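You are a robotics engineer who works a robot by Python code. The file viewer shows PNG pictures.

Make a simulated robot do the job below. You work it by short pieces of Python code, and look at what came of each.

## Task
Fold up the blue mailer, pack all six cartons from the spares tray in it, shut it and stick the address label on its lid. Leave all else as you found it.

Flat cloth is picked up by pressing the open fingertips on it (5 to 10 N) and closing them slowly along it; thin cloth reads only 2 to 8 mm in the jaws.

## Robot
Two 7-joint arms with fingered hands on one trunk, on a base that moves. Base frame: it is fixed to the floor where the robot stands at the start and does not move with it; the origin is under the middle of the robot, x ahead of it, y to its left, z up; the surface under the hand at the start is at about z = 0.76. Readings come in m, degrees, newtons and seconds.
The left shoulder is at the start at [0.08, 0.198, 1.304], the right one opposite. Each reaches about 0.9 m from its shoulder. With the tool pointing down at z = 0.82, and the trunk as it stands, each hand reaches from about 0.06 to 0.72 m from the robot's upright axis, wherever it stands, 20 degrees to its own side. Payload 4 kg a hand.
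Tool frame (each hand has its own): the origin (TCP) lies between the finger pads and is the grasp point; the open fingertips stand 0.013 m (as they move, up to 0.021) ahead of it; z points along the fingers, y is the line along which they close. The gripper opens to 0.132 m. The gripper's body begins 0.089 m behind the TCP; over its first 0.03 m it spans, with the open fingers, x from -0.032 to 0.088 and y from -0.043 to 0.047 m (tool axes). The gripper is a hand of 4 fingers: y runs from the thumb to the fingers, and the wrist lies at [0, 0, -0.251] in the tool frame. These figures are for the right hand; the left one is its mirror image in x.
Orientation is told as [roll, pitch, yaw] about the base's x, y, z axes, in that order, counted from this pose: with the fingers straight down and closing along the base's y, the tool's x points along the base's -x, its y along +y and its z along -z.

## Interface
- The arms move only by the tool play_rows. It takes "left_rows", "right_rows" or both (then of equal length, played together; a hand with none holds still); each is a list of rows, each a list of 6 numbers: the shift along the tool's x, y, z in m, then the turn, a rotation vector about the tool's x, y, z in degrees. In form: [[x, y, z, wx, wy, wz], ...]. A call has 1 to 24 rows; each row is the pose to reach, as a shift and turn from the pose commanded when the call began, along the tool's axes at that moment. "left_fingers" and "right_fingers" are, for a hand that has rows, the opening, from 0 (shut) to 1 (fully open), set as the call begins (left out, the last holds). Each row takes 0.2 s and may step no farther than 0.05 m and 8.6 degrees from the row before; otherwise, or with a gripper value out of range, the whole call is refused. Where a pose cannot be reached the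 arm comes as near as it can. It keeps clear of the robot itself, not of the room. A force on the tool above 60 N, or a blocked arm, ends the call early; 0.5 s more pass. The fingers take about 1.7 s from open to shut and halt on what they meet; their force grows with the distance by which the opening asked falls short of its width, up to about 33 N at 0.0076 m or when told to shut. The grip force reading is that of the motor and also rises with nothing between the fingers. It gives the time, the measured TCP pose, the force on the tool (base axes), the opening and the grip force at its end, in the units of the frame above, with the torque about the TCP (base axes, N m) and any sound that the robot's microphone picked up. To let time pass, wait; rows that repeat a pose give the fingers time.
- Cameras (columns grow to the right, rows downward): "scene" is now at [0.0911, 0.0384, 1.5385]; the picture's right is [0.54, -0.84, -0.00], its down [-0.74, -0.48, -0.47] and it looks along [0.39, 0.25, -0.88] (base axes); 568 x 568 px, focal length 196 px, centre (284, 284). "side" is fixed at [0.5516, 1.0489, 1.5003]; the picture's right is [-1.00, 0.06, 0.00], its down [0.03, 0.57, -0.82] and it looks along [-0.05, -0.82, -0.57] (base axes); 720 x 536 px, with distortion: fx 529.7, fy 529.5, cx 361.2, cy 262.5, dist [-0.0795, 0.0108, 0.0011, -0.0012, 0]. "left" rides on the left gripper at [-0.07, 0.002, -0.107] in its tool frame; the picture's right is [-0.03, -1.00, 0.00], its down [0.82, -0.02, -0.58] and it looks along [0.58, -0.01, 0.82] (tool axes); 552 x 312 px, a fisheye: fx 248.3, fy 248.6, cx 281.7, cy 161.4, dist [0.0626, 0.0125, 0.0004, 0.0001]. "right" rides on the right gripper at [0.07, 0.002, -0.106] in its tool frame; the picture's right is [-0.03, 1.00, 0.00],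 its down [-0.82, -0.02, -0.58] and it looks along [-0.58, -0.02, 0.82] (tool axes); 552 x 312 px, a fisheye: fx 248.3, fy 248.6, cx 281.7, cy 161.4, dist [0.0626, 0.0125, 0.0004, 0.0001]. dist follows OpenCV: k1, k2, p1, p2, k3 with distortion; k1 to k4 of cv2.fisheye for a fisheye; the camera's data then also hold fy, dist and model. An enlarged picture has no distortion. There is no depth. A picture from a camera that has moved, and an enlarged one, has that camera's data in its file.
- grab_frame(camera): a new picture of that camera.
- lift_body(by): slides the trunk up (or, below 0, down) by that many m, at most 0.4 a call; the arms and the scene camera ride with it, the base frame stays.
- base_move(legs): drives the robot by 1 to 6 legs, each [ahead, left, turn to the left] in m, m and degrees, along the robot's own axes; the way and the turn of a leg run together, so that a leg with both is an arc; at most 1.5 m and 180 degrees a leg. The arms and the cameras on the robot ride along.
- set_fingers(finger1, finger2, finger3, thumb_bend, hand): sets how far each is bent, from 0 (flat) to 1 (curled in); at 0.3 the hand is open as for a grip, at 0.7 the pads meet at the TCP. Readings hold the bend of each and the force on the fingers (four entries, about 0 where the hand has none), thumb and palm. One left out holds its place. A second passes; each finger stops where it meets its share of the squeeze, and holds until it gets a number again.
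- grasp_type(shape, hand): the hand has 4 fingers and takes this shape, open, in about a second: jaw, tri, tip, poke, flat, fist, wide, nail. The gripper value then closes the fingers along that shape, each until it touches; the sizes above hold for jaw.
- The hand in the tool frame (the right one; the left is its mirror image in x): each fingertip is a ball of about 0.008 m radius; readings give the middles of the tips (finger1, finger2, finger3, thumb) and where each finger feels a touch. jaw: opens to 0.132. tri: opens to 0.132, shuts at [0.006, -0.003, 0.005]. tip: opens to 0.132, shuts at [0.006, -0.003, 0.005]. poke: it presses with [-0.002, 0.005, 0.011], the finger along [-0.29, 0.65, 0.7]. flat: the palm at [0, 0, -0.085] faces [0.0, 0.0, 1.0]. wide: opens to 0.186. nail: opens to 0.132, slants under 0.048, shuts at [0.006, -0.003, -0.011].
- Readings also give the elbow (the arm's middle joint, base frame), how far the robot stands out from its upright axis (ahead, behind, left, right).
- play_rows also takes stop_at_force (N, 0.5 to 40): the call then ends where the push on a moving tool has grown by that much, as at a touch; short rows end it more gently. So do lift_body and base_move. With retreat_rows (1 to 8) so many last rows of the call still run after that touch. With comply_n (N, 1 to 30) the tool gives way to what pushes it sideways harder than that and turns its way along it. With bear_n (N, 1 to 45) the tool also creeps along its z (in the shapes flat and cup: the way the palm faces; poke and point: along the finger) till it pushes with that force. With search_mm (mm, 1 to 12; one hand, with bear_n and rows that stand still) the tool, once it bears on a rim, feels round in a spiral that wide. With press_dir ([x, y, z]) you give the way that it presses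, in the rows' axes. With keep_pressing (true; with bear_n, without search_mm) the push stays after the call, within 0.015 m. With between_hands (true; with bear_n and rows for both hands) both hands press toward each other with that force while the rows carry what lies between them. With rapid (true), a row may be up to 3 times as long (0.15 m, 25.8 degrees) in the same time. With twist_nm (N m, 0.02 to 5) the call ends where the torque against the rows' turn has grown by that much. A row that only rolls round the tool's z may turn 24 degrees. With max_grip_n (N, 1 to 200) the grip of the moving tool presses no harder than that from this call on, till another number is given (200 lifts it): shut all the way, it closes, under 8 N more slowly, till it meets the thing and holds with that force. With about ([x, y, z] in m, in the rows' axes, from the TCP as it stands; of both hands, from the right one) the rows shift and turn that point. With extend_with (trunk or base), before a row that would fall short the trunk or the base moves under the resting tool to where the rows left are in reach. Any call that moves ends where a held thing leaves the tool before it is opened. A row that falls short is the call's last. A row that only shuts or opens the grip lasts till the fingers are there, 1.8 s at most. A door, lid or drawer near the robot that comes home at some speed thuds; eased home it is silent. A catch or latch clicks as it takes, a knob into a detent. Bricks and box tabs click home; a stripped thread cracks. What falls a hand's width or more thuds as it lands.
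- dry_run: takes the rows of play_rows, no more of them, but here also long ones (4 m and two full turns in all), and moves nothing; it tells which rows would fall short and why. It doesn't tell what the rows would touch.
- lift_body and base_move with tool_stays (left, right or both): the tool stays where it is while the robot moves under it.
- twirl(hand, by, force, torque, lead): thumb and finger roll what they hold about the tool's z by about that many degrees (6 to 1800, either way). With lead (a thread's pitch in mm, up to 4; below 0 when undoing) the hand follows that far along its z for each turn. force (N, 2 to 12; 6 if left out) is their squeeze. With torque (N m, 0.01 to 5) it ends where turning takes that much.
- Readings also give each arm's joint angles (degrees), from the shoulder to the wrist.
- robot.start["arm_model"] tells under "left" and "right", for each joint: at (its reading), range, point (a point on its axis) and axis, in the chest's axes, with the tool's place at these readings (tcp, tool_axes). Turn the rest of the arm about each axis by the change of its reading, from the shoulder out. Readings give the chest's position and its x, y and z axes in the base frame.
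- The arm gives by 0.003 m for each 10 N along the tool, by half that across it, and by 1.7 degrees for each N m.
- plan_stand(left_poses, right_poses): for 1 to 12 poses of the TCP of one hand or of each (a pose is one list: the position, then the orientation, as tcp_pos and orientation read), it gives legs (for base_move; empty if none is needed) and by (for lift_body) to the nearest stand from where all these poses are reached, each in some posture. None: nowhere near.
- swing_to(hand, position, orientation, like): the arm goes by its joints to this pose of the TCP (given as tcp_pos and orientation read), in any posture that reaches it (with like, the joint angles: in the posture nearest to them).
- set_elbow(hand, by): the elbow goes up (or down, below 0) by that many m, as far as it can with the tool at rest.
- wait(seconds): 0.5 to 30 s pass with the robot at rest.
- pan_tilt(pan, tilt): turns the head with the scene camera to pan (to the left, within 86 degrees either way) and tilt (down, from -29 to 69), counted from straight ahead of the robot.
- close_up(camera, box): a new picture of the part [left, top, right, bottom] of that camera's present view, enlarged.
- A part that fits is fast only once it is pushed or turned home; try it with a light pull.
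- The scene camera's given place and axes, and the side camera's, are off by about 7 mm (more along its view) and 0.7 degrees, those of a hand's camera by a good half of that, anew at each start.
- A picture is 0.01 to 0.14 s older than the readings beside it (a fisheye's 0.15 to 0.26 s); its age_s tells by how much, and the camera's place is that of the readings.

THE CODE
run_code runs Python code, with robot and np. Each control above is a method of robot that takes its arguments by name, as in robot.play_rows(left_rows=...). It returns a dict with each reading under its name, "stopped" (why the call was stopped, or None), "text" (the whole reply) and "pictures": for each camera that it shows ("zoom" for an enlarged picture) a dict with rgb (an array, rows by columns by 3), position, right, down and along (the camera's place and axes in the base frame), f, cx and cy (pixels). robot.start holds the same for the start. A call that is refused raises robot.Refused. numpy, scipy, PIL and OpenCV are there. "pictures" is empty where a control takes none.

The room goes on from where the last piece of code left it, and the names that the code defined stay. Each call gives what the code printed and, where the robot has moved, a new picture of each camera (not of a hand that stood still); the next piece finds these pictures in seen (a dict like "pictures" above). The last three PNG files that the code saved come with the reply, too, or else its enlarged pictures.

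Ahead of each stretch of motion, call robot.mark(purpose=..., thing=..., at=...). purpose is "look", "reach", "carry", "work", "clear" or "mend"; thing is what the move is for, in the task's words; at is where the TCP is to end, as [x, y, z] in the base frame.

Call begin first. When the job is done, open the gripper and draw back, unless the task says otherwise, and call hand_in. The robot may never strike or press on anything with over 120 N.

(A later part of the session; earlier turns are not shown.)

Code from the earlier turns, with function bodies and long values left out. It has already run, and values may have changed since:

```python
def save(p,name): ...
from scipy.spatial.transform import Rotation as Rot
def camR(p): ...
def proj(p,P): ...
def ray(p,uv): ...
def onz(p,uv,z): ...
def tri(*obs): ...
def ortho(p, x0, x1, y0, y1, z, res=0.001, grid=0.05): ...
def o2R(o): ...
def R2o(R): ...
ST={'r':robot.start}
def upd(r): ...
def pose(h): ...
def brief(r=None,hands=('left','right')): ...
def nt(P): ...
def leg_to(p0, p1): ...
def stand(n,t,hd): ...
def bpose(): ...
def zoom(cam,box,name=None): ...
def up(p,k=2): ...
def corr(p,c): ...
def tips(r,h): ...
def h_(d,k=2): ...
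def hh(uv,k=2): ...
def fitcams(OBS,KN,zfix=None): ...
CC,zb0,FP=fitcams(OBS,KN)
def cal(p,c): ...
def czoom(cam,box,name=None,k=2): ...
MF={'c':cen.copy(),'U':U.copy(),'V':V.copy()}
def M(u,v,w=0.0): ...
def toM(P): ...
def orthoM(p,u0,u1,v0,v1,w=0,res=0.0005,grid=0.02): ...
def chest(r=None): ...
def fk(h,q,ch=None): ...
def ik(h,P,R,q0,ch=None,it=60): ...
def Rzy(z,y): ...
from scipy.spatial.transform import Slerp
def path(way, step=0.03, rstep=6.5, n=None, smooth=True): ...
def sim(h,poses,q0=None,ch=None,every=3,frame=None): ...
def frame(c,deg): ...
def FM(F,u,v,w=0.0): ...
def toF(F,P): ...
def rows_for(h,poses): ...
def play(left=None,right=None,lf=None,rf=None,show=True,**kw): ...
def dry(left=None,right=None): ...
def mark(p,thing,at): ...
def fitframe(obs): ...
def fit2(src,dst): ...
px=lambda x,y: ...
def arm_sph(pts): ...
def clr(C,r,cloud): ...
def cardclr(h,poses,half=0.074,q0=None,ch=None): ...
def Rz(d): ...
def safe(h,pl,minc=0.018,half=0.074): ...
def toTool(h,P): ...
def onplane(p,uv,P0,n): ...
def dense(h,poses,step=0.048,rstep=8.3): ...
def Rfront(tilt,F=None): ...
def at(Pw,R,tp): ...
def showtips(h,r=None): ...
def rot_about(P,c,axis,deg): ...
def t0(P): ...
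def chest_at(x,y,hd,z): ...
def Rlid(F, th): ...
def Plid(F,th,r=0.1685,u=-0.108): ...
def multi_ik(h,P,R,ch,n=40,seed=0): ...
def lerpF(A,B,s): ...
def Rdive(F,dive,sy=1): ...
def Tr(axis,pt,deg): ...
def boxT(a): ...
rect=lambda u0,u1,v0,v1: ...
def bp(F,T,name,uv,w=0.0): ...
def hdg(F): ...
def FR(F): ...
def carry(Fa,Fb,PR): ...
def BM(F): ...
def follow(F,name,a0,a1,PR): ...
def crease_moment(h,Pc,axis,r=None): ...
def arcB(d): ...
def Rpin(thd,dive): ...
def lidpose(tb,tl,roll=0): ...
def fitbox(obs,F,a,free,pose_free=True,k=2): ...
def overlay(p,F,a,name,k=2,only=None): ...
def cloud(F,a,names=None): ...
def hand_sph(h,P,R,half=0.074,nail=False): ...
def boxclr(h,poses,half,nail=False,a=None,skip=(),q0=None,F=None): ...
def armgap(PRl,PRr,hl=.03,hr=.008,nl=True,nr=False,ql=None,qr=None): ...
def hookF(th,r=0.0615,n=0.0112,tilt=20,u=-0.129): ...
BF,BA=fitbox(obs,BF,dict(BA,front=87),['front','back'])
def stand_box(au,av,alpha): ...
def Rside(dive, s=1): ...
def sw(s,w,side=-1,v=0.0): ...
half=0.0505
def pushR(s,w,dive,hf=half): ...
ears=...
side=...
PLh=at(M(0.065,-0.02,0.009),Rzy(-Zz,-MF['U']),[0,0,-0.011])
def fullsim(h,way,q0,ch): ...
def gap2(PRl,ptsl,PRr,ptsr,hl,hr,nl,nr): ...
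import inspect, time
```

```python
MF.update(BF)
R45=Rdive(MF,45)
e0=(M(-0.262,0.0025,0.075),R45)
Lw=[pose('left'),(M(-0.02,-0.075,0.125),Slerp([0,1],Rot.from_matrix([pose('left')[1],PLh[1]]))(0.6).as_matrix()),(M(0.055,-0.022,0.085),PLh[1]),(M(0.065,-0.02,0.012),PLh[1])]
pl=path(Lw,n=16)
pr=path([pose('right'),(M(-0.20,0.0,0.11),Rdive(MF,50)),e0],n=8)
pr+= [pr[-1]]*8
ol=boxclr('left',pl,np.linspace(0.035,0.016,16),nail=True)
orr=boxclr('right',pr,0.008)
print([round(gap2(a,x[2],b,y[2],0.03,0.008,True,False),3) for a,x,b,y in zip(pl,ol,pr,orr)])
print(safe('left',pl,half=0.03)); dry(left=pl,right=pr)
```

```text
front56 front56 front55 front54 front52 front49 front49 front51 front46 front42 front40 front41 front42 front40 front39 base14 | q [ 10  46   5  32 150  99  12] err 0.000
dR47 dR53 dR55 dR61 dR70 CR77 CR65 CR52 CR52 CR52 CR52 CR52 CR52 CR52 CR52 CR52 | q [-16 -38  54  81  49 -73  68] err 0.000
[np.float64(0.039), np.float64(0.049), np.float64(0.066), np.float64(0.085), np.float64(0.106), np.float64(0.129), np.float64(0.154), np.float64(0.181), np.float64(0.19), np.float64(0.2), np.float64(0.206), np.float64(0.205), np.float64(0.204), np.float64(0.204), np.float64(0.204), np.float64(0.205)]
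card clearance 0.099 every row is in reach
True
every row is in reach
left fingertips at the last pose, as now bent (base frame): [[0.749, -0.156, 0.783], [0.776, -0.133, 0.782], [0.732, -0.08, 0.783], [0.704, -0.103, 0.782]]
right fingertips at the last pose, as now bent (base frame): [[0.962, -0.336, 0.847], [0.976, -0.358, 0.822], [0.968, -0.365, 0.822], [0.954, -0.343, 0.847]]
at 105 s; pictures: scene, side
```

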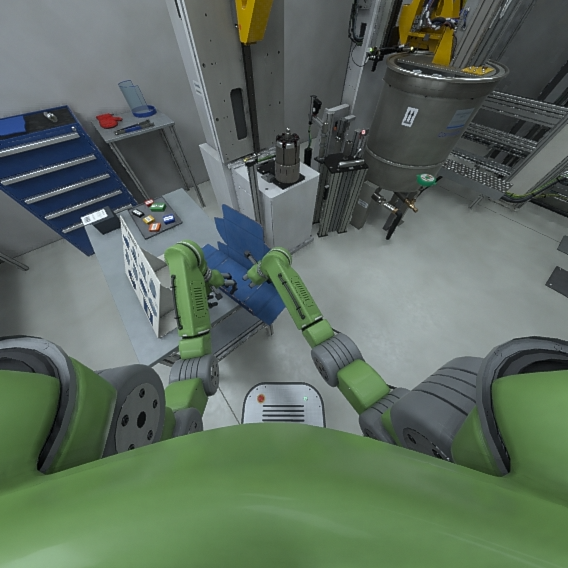

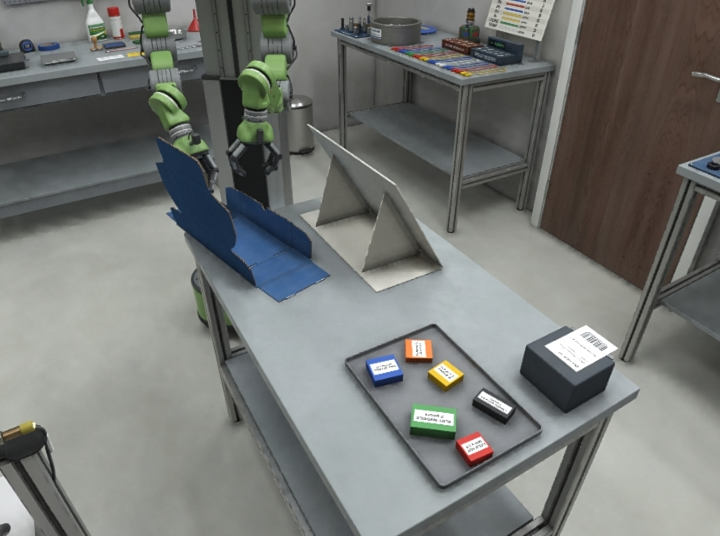

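```python
Lw[-1]=(M(0.065,-0.02,0.004),PLh[1])
pl=path(Lw,n=14)
pr=path([pose('right'),(M(-0.20,0.0,0.11),Rdive(MF,50)),e0],n=9)
mark('reach','mailer base (hold it down) and its right ears',Lw[-1][0])
r=play(left=pl,right=pr,lf=0.015/0.132)
showtips('left')
if not r['stopped']:
    mark('work','hold the mailer down',M(0.065,-0.02,-0.002))
    r=play(left=[pose('left')]*4,bear_n=14,keep_pressing=True)
    showtips('left')
    mark('reach','right ears of the mailer',e0[0])
    r=upd(robot.grasp_type(shape='wide',hand='right')); brief(); showtips('right')
    print(r['right_fingertips'])
    p=cal(robot.grab_frame(camera='right'),'right'); overlay(p,BF,BA,'r.png')
    p=czoom('side',[165,120,345,310]); overlay(p,BF,BA,'s.png')
```

```text
t 109.3 stopped: None | base [0.8883, -0.8125, 77.5] chest z 1.2983
  left [0.7391, -0.1162, 0.7693] [0.0, 0.1, -140.1] F [-0.1, 0.6, 0.8] open 0.0147 grip 0.1 ff [0.1, 0.1, 0.1, 0.0, 0.0, 0.0] elbow [0.722, -0.4126, 1.109] q [10.1, 45.3, 7.6, 28.1, 150.7, 96.7, 13.3]
  right [0.9686, -0.3552, 0.839] [-0.1, 45.2, -50.3] F [-0.3, 0.1, -0.6] open 0.0 grip 10.2 ff [0.0, 0.1, 0.0, 0.0, 0.1, 0.1] elbow [1.0986, -0.7998, 1.0092] q [-15.6, -36.8, 51.6, 83.1, 49.2, -73.2, 68.1]
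  TEXT: left joints allow a turn about the tool's z of: [190.0, -160.0] | right joints allow a turn about the tool's z of: [110.0, -240.0] | stops so far: 2
  tips [[0.0512, -0.0385, 0.0164], [0.0512, -0.0017, 0.0161], [0.0811, -0.0022, 0.0166], [0.0815, -0.0378, 0.0166]] F(uvw) [0.5 0.3 0.8] ff [0.1, 0.1, 0.1, 0.0, 0.0, 0.0]
t 110.6 stopped: None | base [0.8883, -0.8125, 77.5] chest z 1.2987
  left [0.7388, -0.1148, 0.76] [-0.3, 0.3, -140.1] F [-1.0, -3.5, 14.6] open 0.0158 grip 0.0 ff [5.5, 3.0, 1.4, 0.0, 4.8, 0.1] elbow [0.7266, -0.4048, 1.1165] q [10.0, 50.9, 1.4, 24.1, 153.2, 90.5, 16.0]
  right [0.9695, -0.3558, 0.8379] [-0.1, 45.3, -50.3] F [0.3, 0.2, 1.5] open 0.0 grip 9.5 ff [0.1, 0.0, 0.0, 0.0, 0.0, 0.1] elbow [1.0942, -0.7966, 1.0089] q [-15.5, -36.4, 51.4, 82.7, 49.3, -73.1, 67.9]
  TEXT: left joints allow a turn about the tool's z of: [190.0, -150.0] | stops so far: 2
  tips [[0.0531, -0.0374, 0.0078], [0.0519, -0.0011, 0.0085], [0.0825, -0.0019, 0.0085], [0.0826, -0.0372, 0.0089]] F(uvw) [-2.  -3.  14.6] ff [5.5, 3.0, 1.4, 0.0, 4.8, 0.1]
  touch [[-0.0182, 0.0149, -0.0037], [0.0179, 0.0149, -0.004], [0.0178, -0.0155, -0.0036], [-0.0192, -0.0134, -0.0041]]
t 111.5 stopped: None | base [0.8883, -0.8125, 77.5] chest z 1.2986
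  left [0.7392, -0.1168, 0.7593] [-0.3, 0.2, -140.1] F [-1.6, -4.4, 16.3] open 0.015 grip 0.0 ff [7.3, 2.5, 2.9, 0.0, 3.4, 0.0] elbow [0.725, -0.4035, 1.1192] q [10.0, 51.0, 1.3, 24.0, 153.2, 90.5, 16.0]
  right [0.9697, -0.3561, 0.8381] [-0.1, 45.3, -50.3] F [0.6, 0.3, -0.7] open 0.1519 grip 0.0 ff [0.0, 0.1, 0.0, 0.0, 0.0, 0.1] elbow [1.0942, -0.7966, 1.0089] q [-15.5, -36.4, 51.5, 82.7, 49.3, -73.1, 67.9]
  tips [[-0.2576, 0.0984, 0.0916], [-0.2846, 0.1009, 0.0684], [-0.282, -0.0922, 0.0659], [-0.2586, -0.091, 0.093]] F(uvw) [-0.2  0.7 -0.7] ff [0.0, 0.1, 0.0, 0.0, 0.0, 0.1]
[[0.0177, 0.0948, -0.0065], [-0.0178, 0.0973, -0.0093], [-0.0179, -0.0957, -0.0056], [0.0178, -0.0946, -0.008]]
Traceback (most recent call last):
  File "code68", line 15, in <module>
    p=cal(robot.grab_frame(camera='right'),'right'); overlay(p,BF,BA,'r.png')
  File "code14", line 2, in cal
    def cal(p,c): return corr(p,CC[c])
                         ~~~~^^^^^^^^^
  File "code12", line 4, in corr
    q=dict(p); Rm=camR(p); dR=Rot.from_rotvec(c[3:6]).as_matrix()
                  ~~~~^^^
  File "code3", line 3, in camR
    def camR(p): return np.array([p['right'],p['down'],p['along']],float)
                                  ~^^^^^^^^^
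KeyError: 'right'
at 112 s; pictures: scene, right, left, side
```

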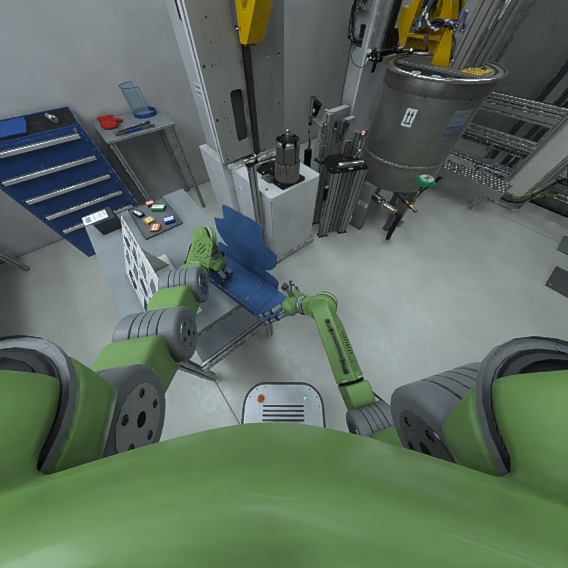

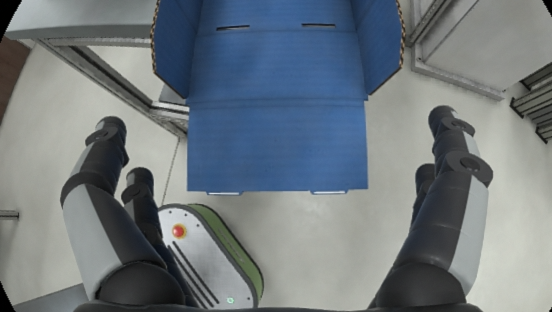

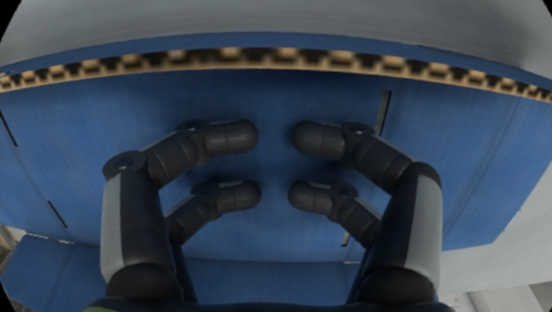

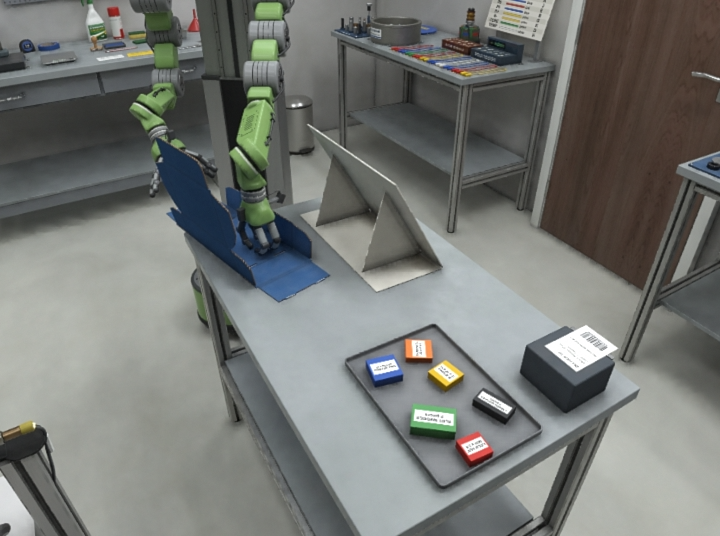

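```python
g=robot.grab_frame(camera='right'); print(g.keys()); print(g['text'][:600])
pR=cal(g['pictures']['right'],'right'); overlay(pR,BF,BA,'r.png')
pS=czoom('side',[165,120,345,310]); overlay(pS,BF,BA,'s.png')
pZ=czoom('right',[120,0,440,200]); overlay(pZ,BF,BA,'z.png')
```

```text
dict_keys(['stopped', 'text', 'taken', 'pictures'])
taken
at 112 s; pictures: r.png, s.png, z.png
```

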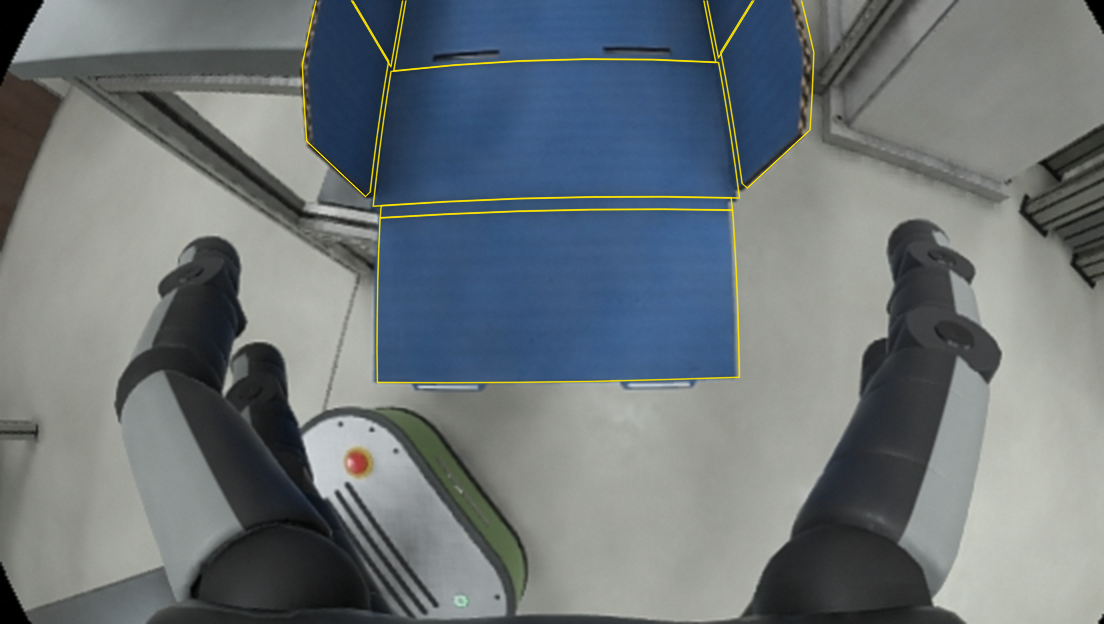

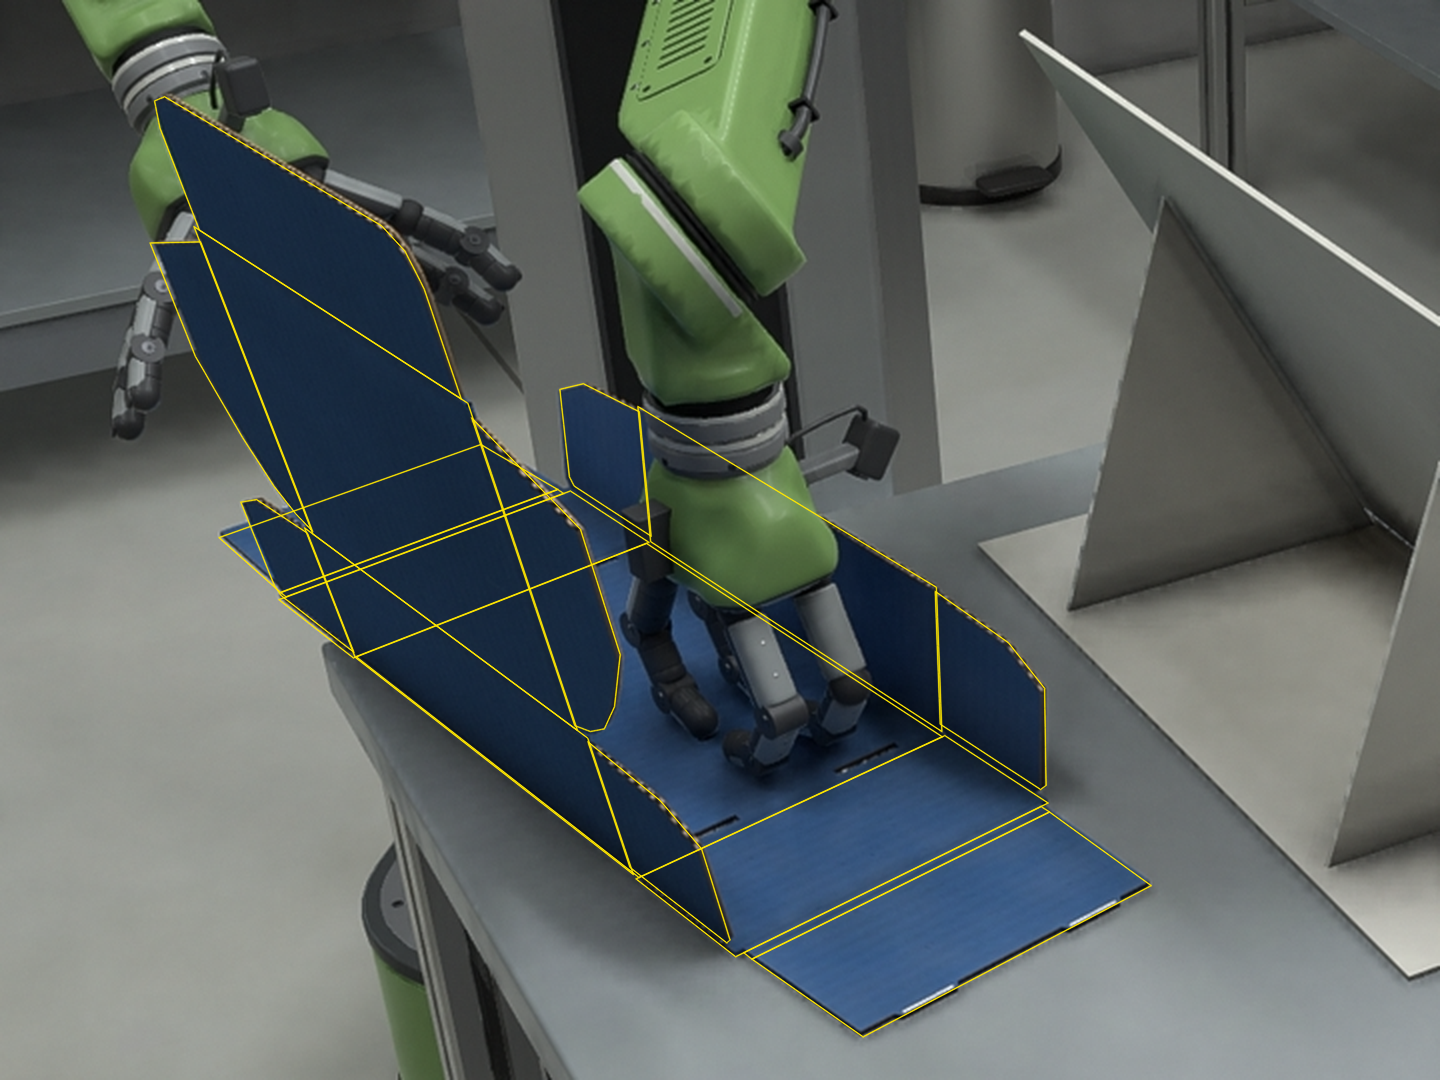

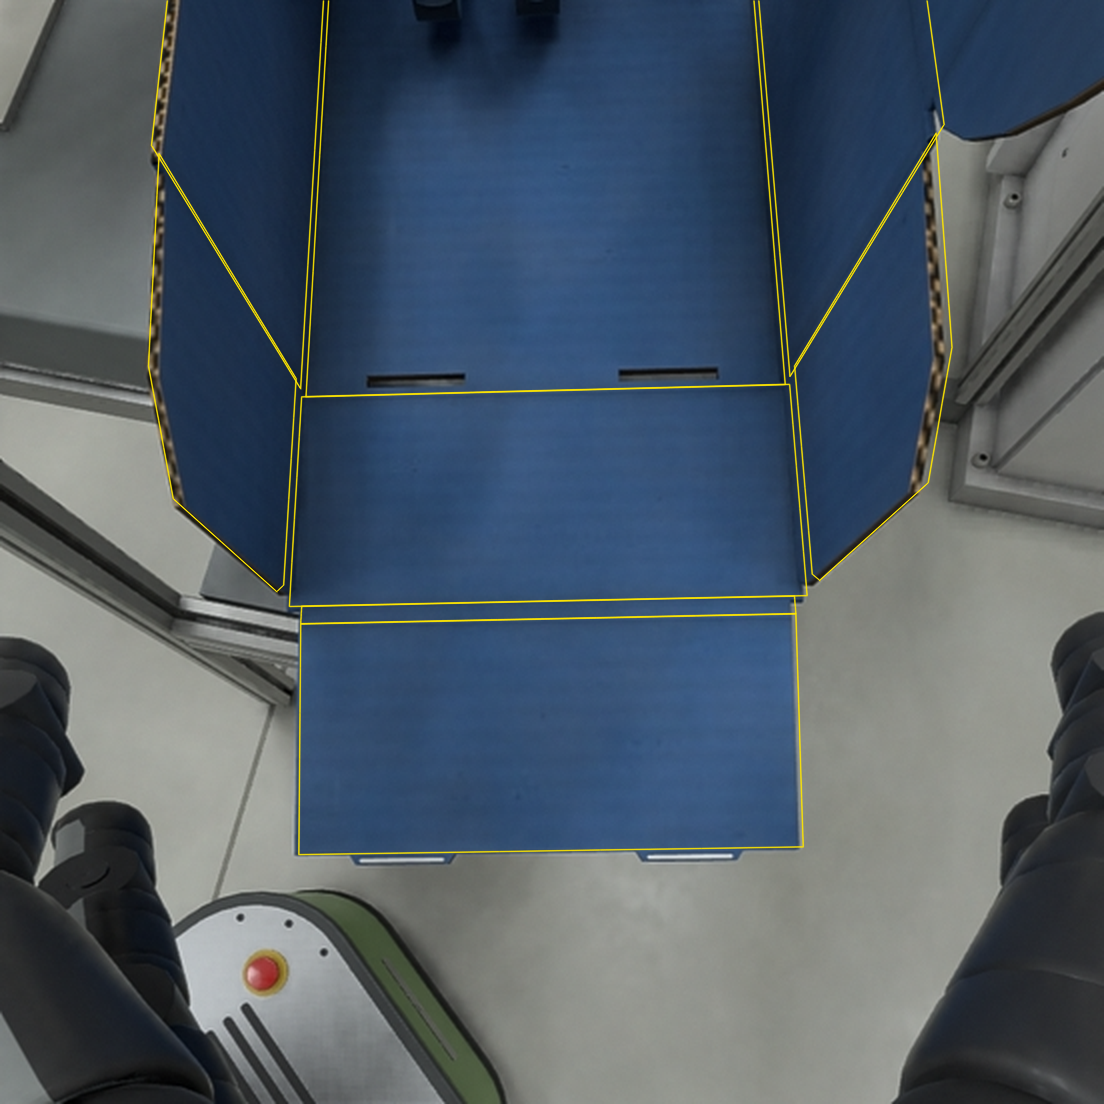

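```python
def grab(cam):
    p=robot.grab_frame(camera=cam)['pictures'][cam]
    return cal(p,cam) if cam in CC else p
e1=(M(-0.181,0.002,0.040),R45)
mark('reach','right ears of the mailer',e1[0])
r=play(right=path([pose('right'),(M(-0.215,0.002,0.05),R45),e1],n=5)); showtips('right')
if not r['stopped'] and np.linalg.norm(r['right_wrist_force'])<3:
    us=[-0.181,-0.180,-0.179,-0.177,-0.174,-0.169,-0.161,-0.151,-0.141,-0.131,-0.123,-0.118]
    mark('work','fold the right ears in',M(-0.118,0.002,0.04))
    r=play(right=[(M(u,0.002,0.040),R45) for u in us],rf=0.064/0.186,max_grip_n=10); showtips('right'); print(r['right_fingertips'])
    pR=grab('right'); up(pR,2).save('r.png')
    pS=czoom('side',[165,120,345,310],'s.png')
```

```text
t 113.1 stopped: None | base [0.8883, -0.8125, 77.5] chest z 1.2976
  left [0.7392, -0.1155, 0.7596] [-0.3, 0.3, -140.2] F [-1.5, -3.1, 12.3] open 0.0151 grip 0.0 ff [4.7, 3.2, 1.4, 0.1, 3.7, 0.0] elbow [0.7261, -0.4077, 1.1178] q [10.0, 50.4, 1.9, 24.4, 153.0, 91.1, 15.7]
  right [0.9131, -0.2901, 0.8044] [0.4, 44.7, -50.1] F [0.4, 0.4, 0.4] open 0.1843 grip 0.1 ff [0.0, 0.0, 0.0, 0.0, 0.2, 0.1] elbow [1.0859, -0.7287, 1.0037] q [-24.3, -19.4, 45.4, 66.7, 41.2, -63.2, 71.4]
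  TEXT: right joints allow a turn about the tool's z of: [110.0, -250.0] | stops so far: 2
  tips [[-0.1755, 0.1054, 0.0627], [-0.1996, 0.1032, 0.0371], [-0.1997, -0.0994, 0.0369], [-0.1746, -0.0973, 0.0632]] F(uvw) [0.1 0.6 0.4] ff [0.0, 0.0, 0.0, 0.0, 0.2, 0.1]
t 116.0 stopped: None | base [0.8882, -0.8124, 77.5] chest z 1.2996
  left [0.7373, -0.1132, 0.7607] [-0.5, 0.3, -140.2] F [-2.3, 2.1, 15.0] open 0.0152 grip 0.1 ff [6.2, 3.6, 0.7, 0.1, 5.0, 0.0] elbow [0.7237, -0.4019, 1.1218] q [10.1, 51.9, 0.6, 23.5, 153.4, 89.8, 16.1]
  right [0.8745, -0.2445, 0.801] [-0.2, 45.2, -50.1] F [1.2, -1.8, 0.0] open 0.055 grip 8.6 ff [0.7, 0.1, 0.0, 0.1, 1.0, 0.0] elbow [1.0682, -0.6778, 1.0145] q [-28.0, -6.8, 41.1, 56.3, 38.7, -58.9, 72.8]
  TEXT: right joints allow a turn about the tool's z of: [120.0, -250.0] | stops so far: 2
  tips [[-0.1016, 0.0378, 0.0461], [-0.1302, 0.0281, 0.022], [-0.1284, -0.0267, 0.0222], [-0.103, -0.0375, 0.0464]] F(uvw) [-2.2 -0.2  0. ] ff [0.7, 0.1, 0.0, 0.1, 1.0, 0.0]
  touch [[0.0221, 0.0369, 0.0142], None, None, [0.0231, -0.0429, 0.0146]]
[[0.0181, 0.036, 0.0059], [-0.0191, 0.0263, 0.0027], [-0.0176, -0.0285, 0.0041], [0.0175, -0.0393, 0.0051]]
at 116 s; pictures: scene, right, left, side, r.png, s.png
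```

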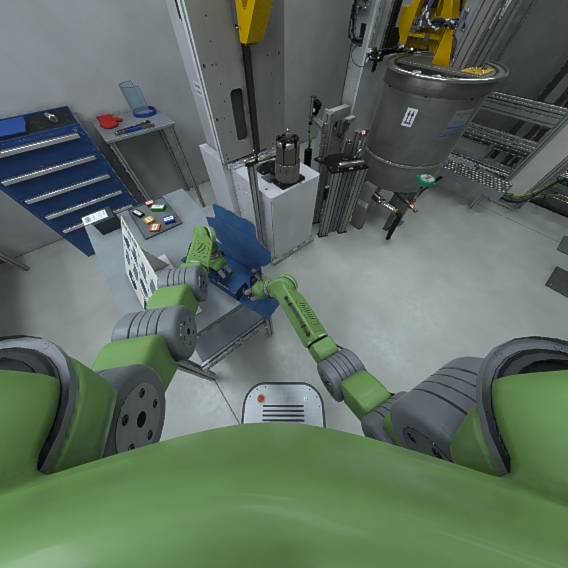

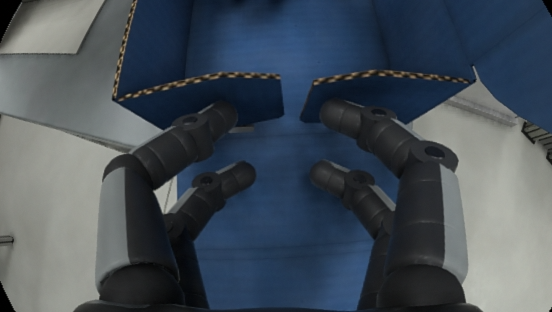

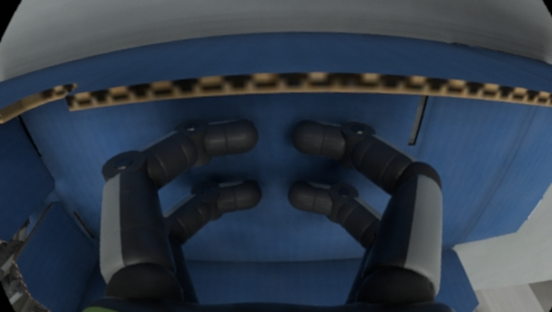

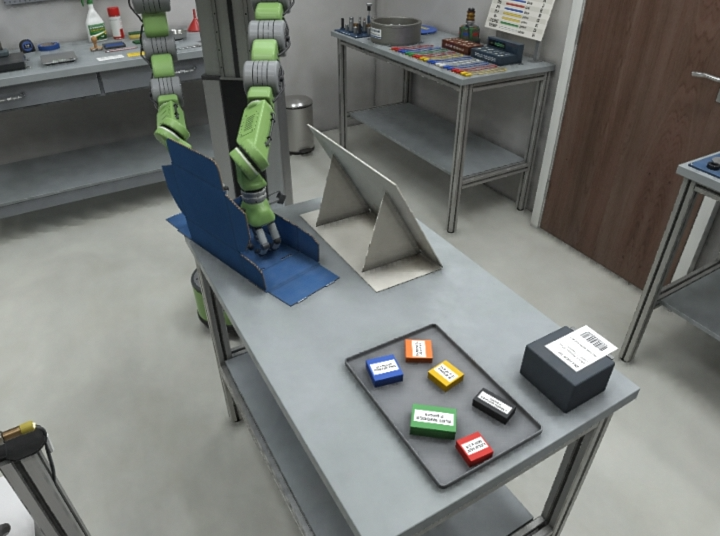

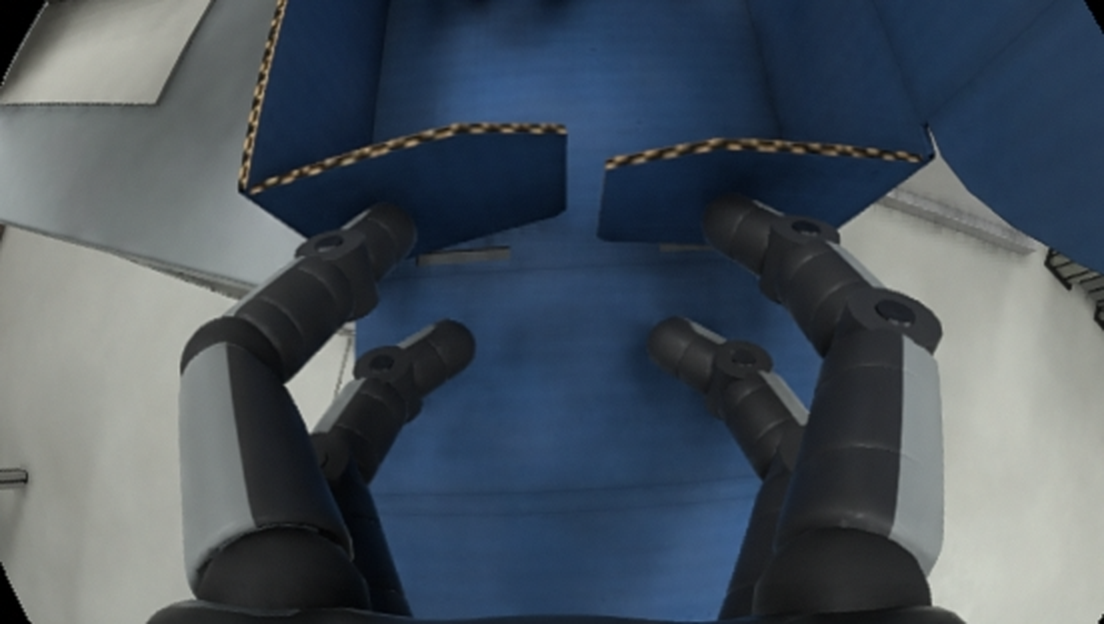

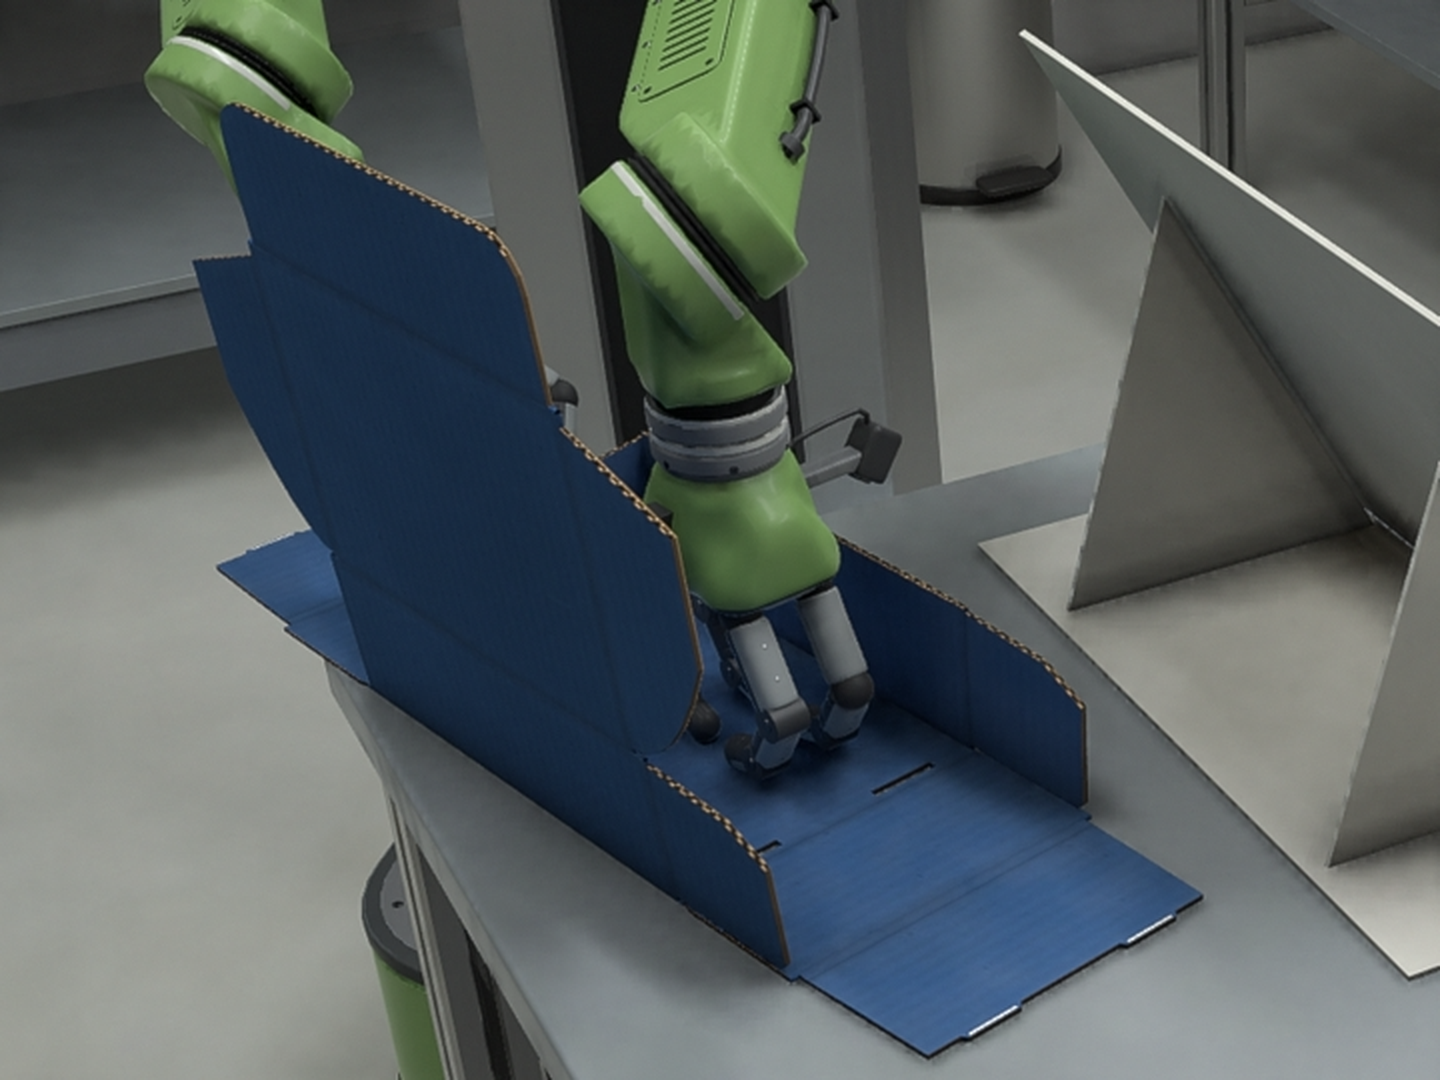

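```python
obs=[(pS,(927,1057),'CL',(0.2806,0.0757)),(pS,(1203,897),'CL',(0.2806,-0.0757)),(pS,(217,568),'CR',(-0.2806,0.0757)),
(pS,(1085,708),'eFL',(0.2,-0.139)),(pS,(768,868),'eBL',(0.2,0.139)),(pS,(193,261),'dR',(-0.181,0.287)),
(pR,(567,130),'eFR',(-0.2,-0.139)),(pR,(245,190),'eFR',(-0.122,-0.1545)),(pR,(607,163),'eBR',(-0.2,0.139)),(pR,(925,158),'eBR',(-0.122,0.1545))]
a0=dict(BA,eFR=105,eBR=105)
F1,a1=fitbox(obs,BF,a0,['front','back','eFR','eBR','lid'])
print(toM(F1['c']),hdg(F1),a1)
overlay(pR,F1,a1,'r.png'); overlay(pS,F1,a1,'s.png')
```

```text
centre(M0) [-0.1532  0.0209] hdg 132.4 {'front': np.float64(92.0), 'back': np.float64(88.6), 'eFR': np.float64(102.9), 'eBR': np.float64(93.8), 'lid': np.float64(-3.5)} res mm [1.9 1.5 1.1 1.9 1.6 1.7 0.1 1.2 0.6 1.9]
[0.02772708 0.00294824 0.        ] 132.36820667804957 {'back': np.float64(88.6304765913075), 'lid': np.float64(-3.4580517053151554), 'front': np.float64(92.04317656822066), 'eFR': np.float64(102.9124188404539), 'eBR': np.float64(93.76353574677971)}
at 116 s; pictures: r.png, s.png
```

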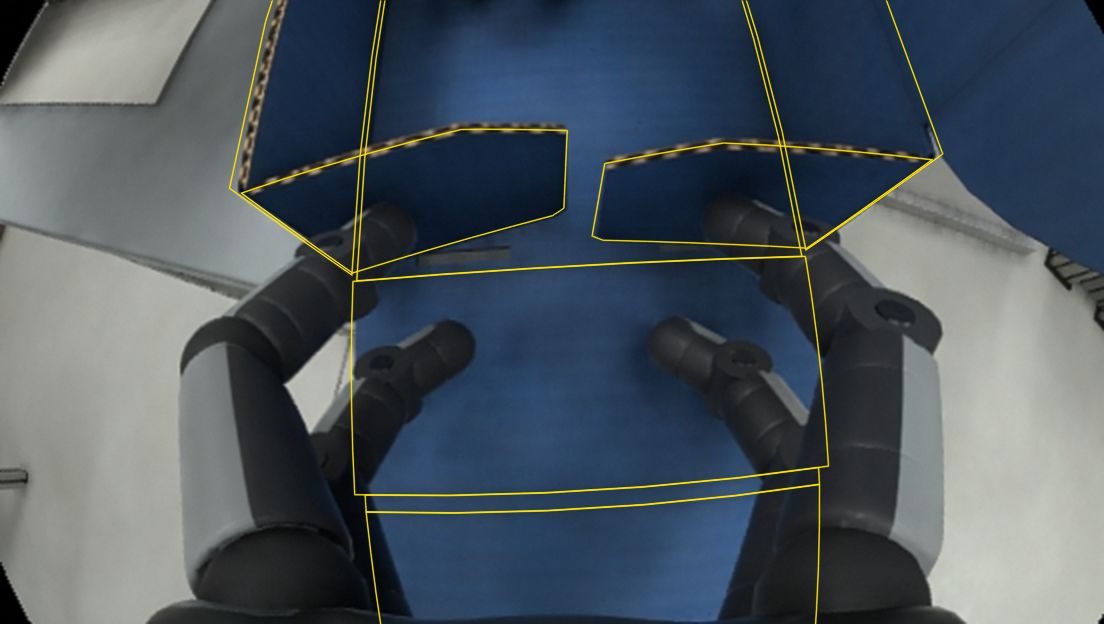

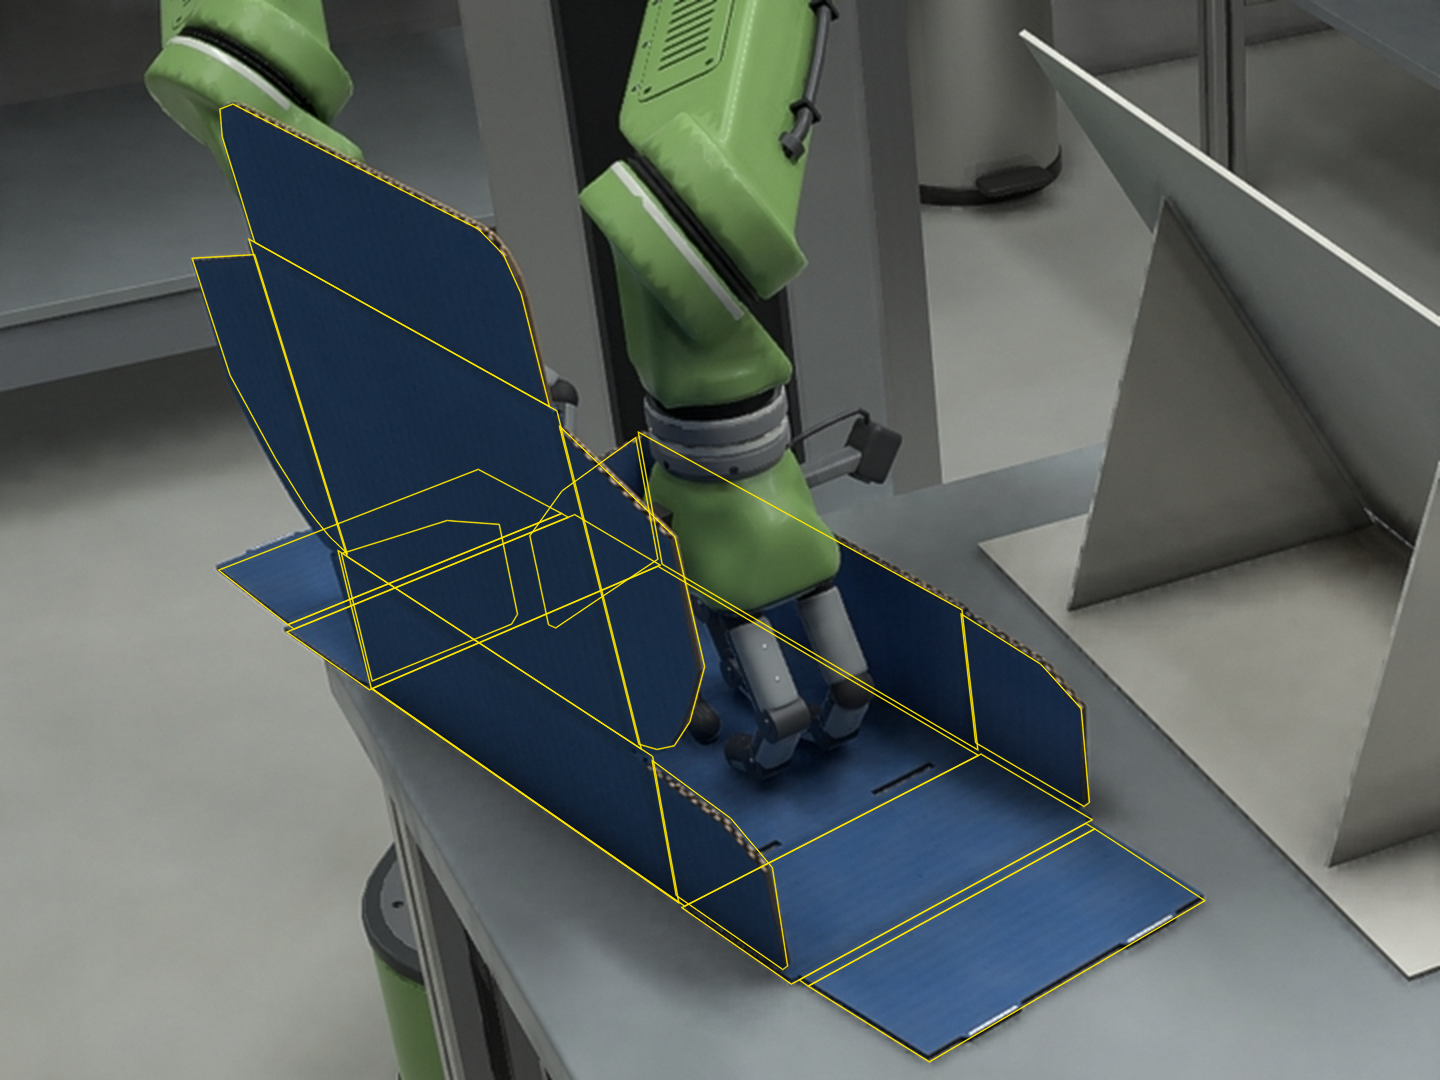

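```python
BF=F1; MF.update(BF); showtips('right'); showtips('left'); print(toM(pose('right')[0]))
R45=Rdive(MF,45)
e2=(M(-0.115,0.0,0.041),R45)
mark('work','fold the right ears in',e2[0])
r=play(right=path([pose('right'),e2],n=6),stop_at_force=5); showtips('right'); print(r['right_fingertips'])
pR=grab('right'); up(pR,2).save('r.png')
pS=czoom('side',[165,120,345,310]); overlay(pS,BF,a1,'s.png')
```

```text
tips [[-0.1308, 0.0289, 0.0461], [-0.1589, 0.018, 0.022], [-0.1546, -0.0367, 0.0222], [-0.1287, -0.0464, 0.0464]] F(uvw) [-2.1 -0.3  0. ] ff [0.7, 0.1, 0.0, 0.1, 1.0, 0.0]
  touch [[0.0221, 0.0369, 0.0142], None, None, [0.0231, -0.0429, 0.0146]]
  tips [[0.0287, -0.0397, 0.0083], [0.0274, -0.0026, 0.008], [0.0578, -0.0013, 0.0085], [0.0584, -0.038, 0.0089]] F(uvw) [ 3.1 -0.3 15. ] ff [6.2, 3.6, 0.7, 0.1, 5.0, 0.0]
  touch [[-0.019, 0.016, -0.0039], [0.0179, 0.0151, -0.0025], [0.0182, -0.0145, -0.0031], [-0.0187, -0.0127, -0.0031]]
[-0.14627933 -0.00775458  0.0375    ]
t 118.3 stopped: None | base [0.8883, -0.8125, 77.5] chest z 1.2995
  left [0.7374, -0.1134, 0.761] [-0.5, 0.2, -140.2] F [-1.2, 2.1, 13.9] open 0.0155 grip 0.1 ff [5.4, 3.8, 0.1, 0.0, 5.3, 0.0] elbow [0.7252, -0.402, 1.1181] q [10.1, 51.7, 0.8, 23.6, 153.2, 90.1, 16.0]
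  right [0.8582, -0.2143, 0.8071] [-0.1, 45.3, -47.9] F [1.0, -0.9, -0.8] open 0.0613 grip 0.3 ff [0.7, 0.1, 0.0, 0.0, 0.9, 0.0] elbow [1.0584, -0.6413, 1.0241] q [-28.1, 1.9, 37.8, 49.8, 40.4, -58.6, 69.7]
  TEXT: right joints allow a turn about the tool's z of: [110.0, -240.0] | stops so far: 2
  tips [[-0.0971, 0.0391, 0.0533], [-0.1224, 0.0383, 0.0275], [-0.1228, -0.0373, 0.0283], [-0.0966, -0.0382, 0.0531]] F(uvw) [-1.3  0.1 -0.8] ff [0.7, 0.1, 0.0, 0.0, 0.9, 0.0]
  touch [[0.0232, 0.0378, 0.0143], None, None, [0.0222, -0.0418, 0.0132]]
[[0.0182, 0.0385, 0.0045], [-0.018, 0.0378, 0.0047], [-0.0179, -0.0378, 0.0037], [0.0181, -0.0388, 0.0049]]
at 118 s; pictures: scene, right, side, r.png, s.png
```

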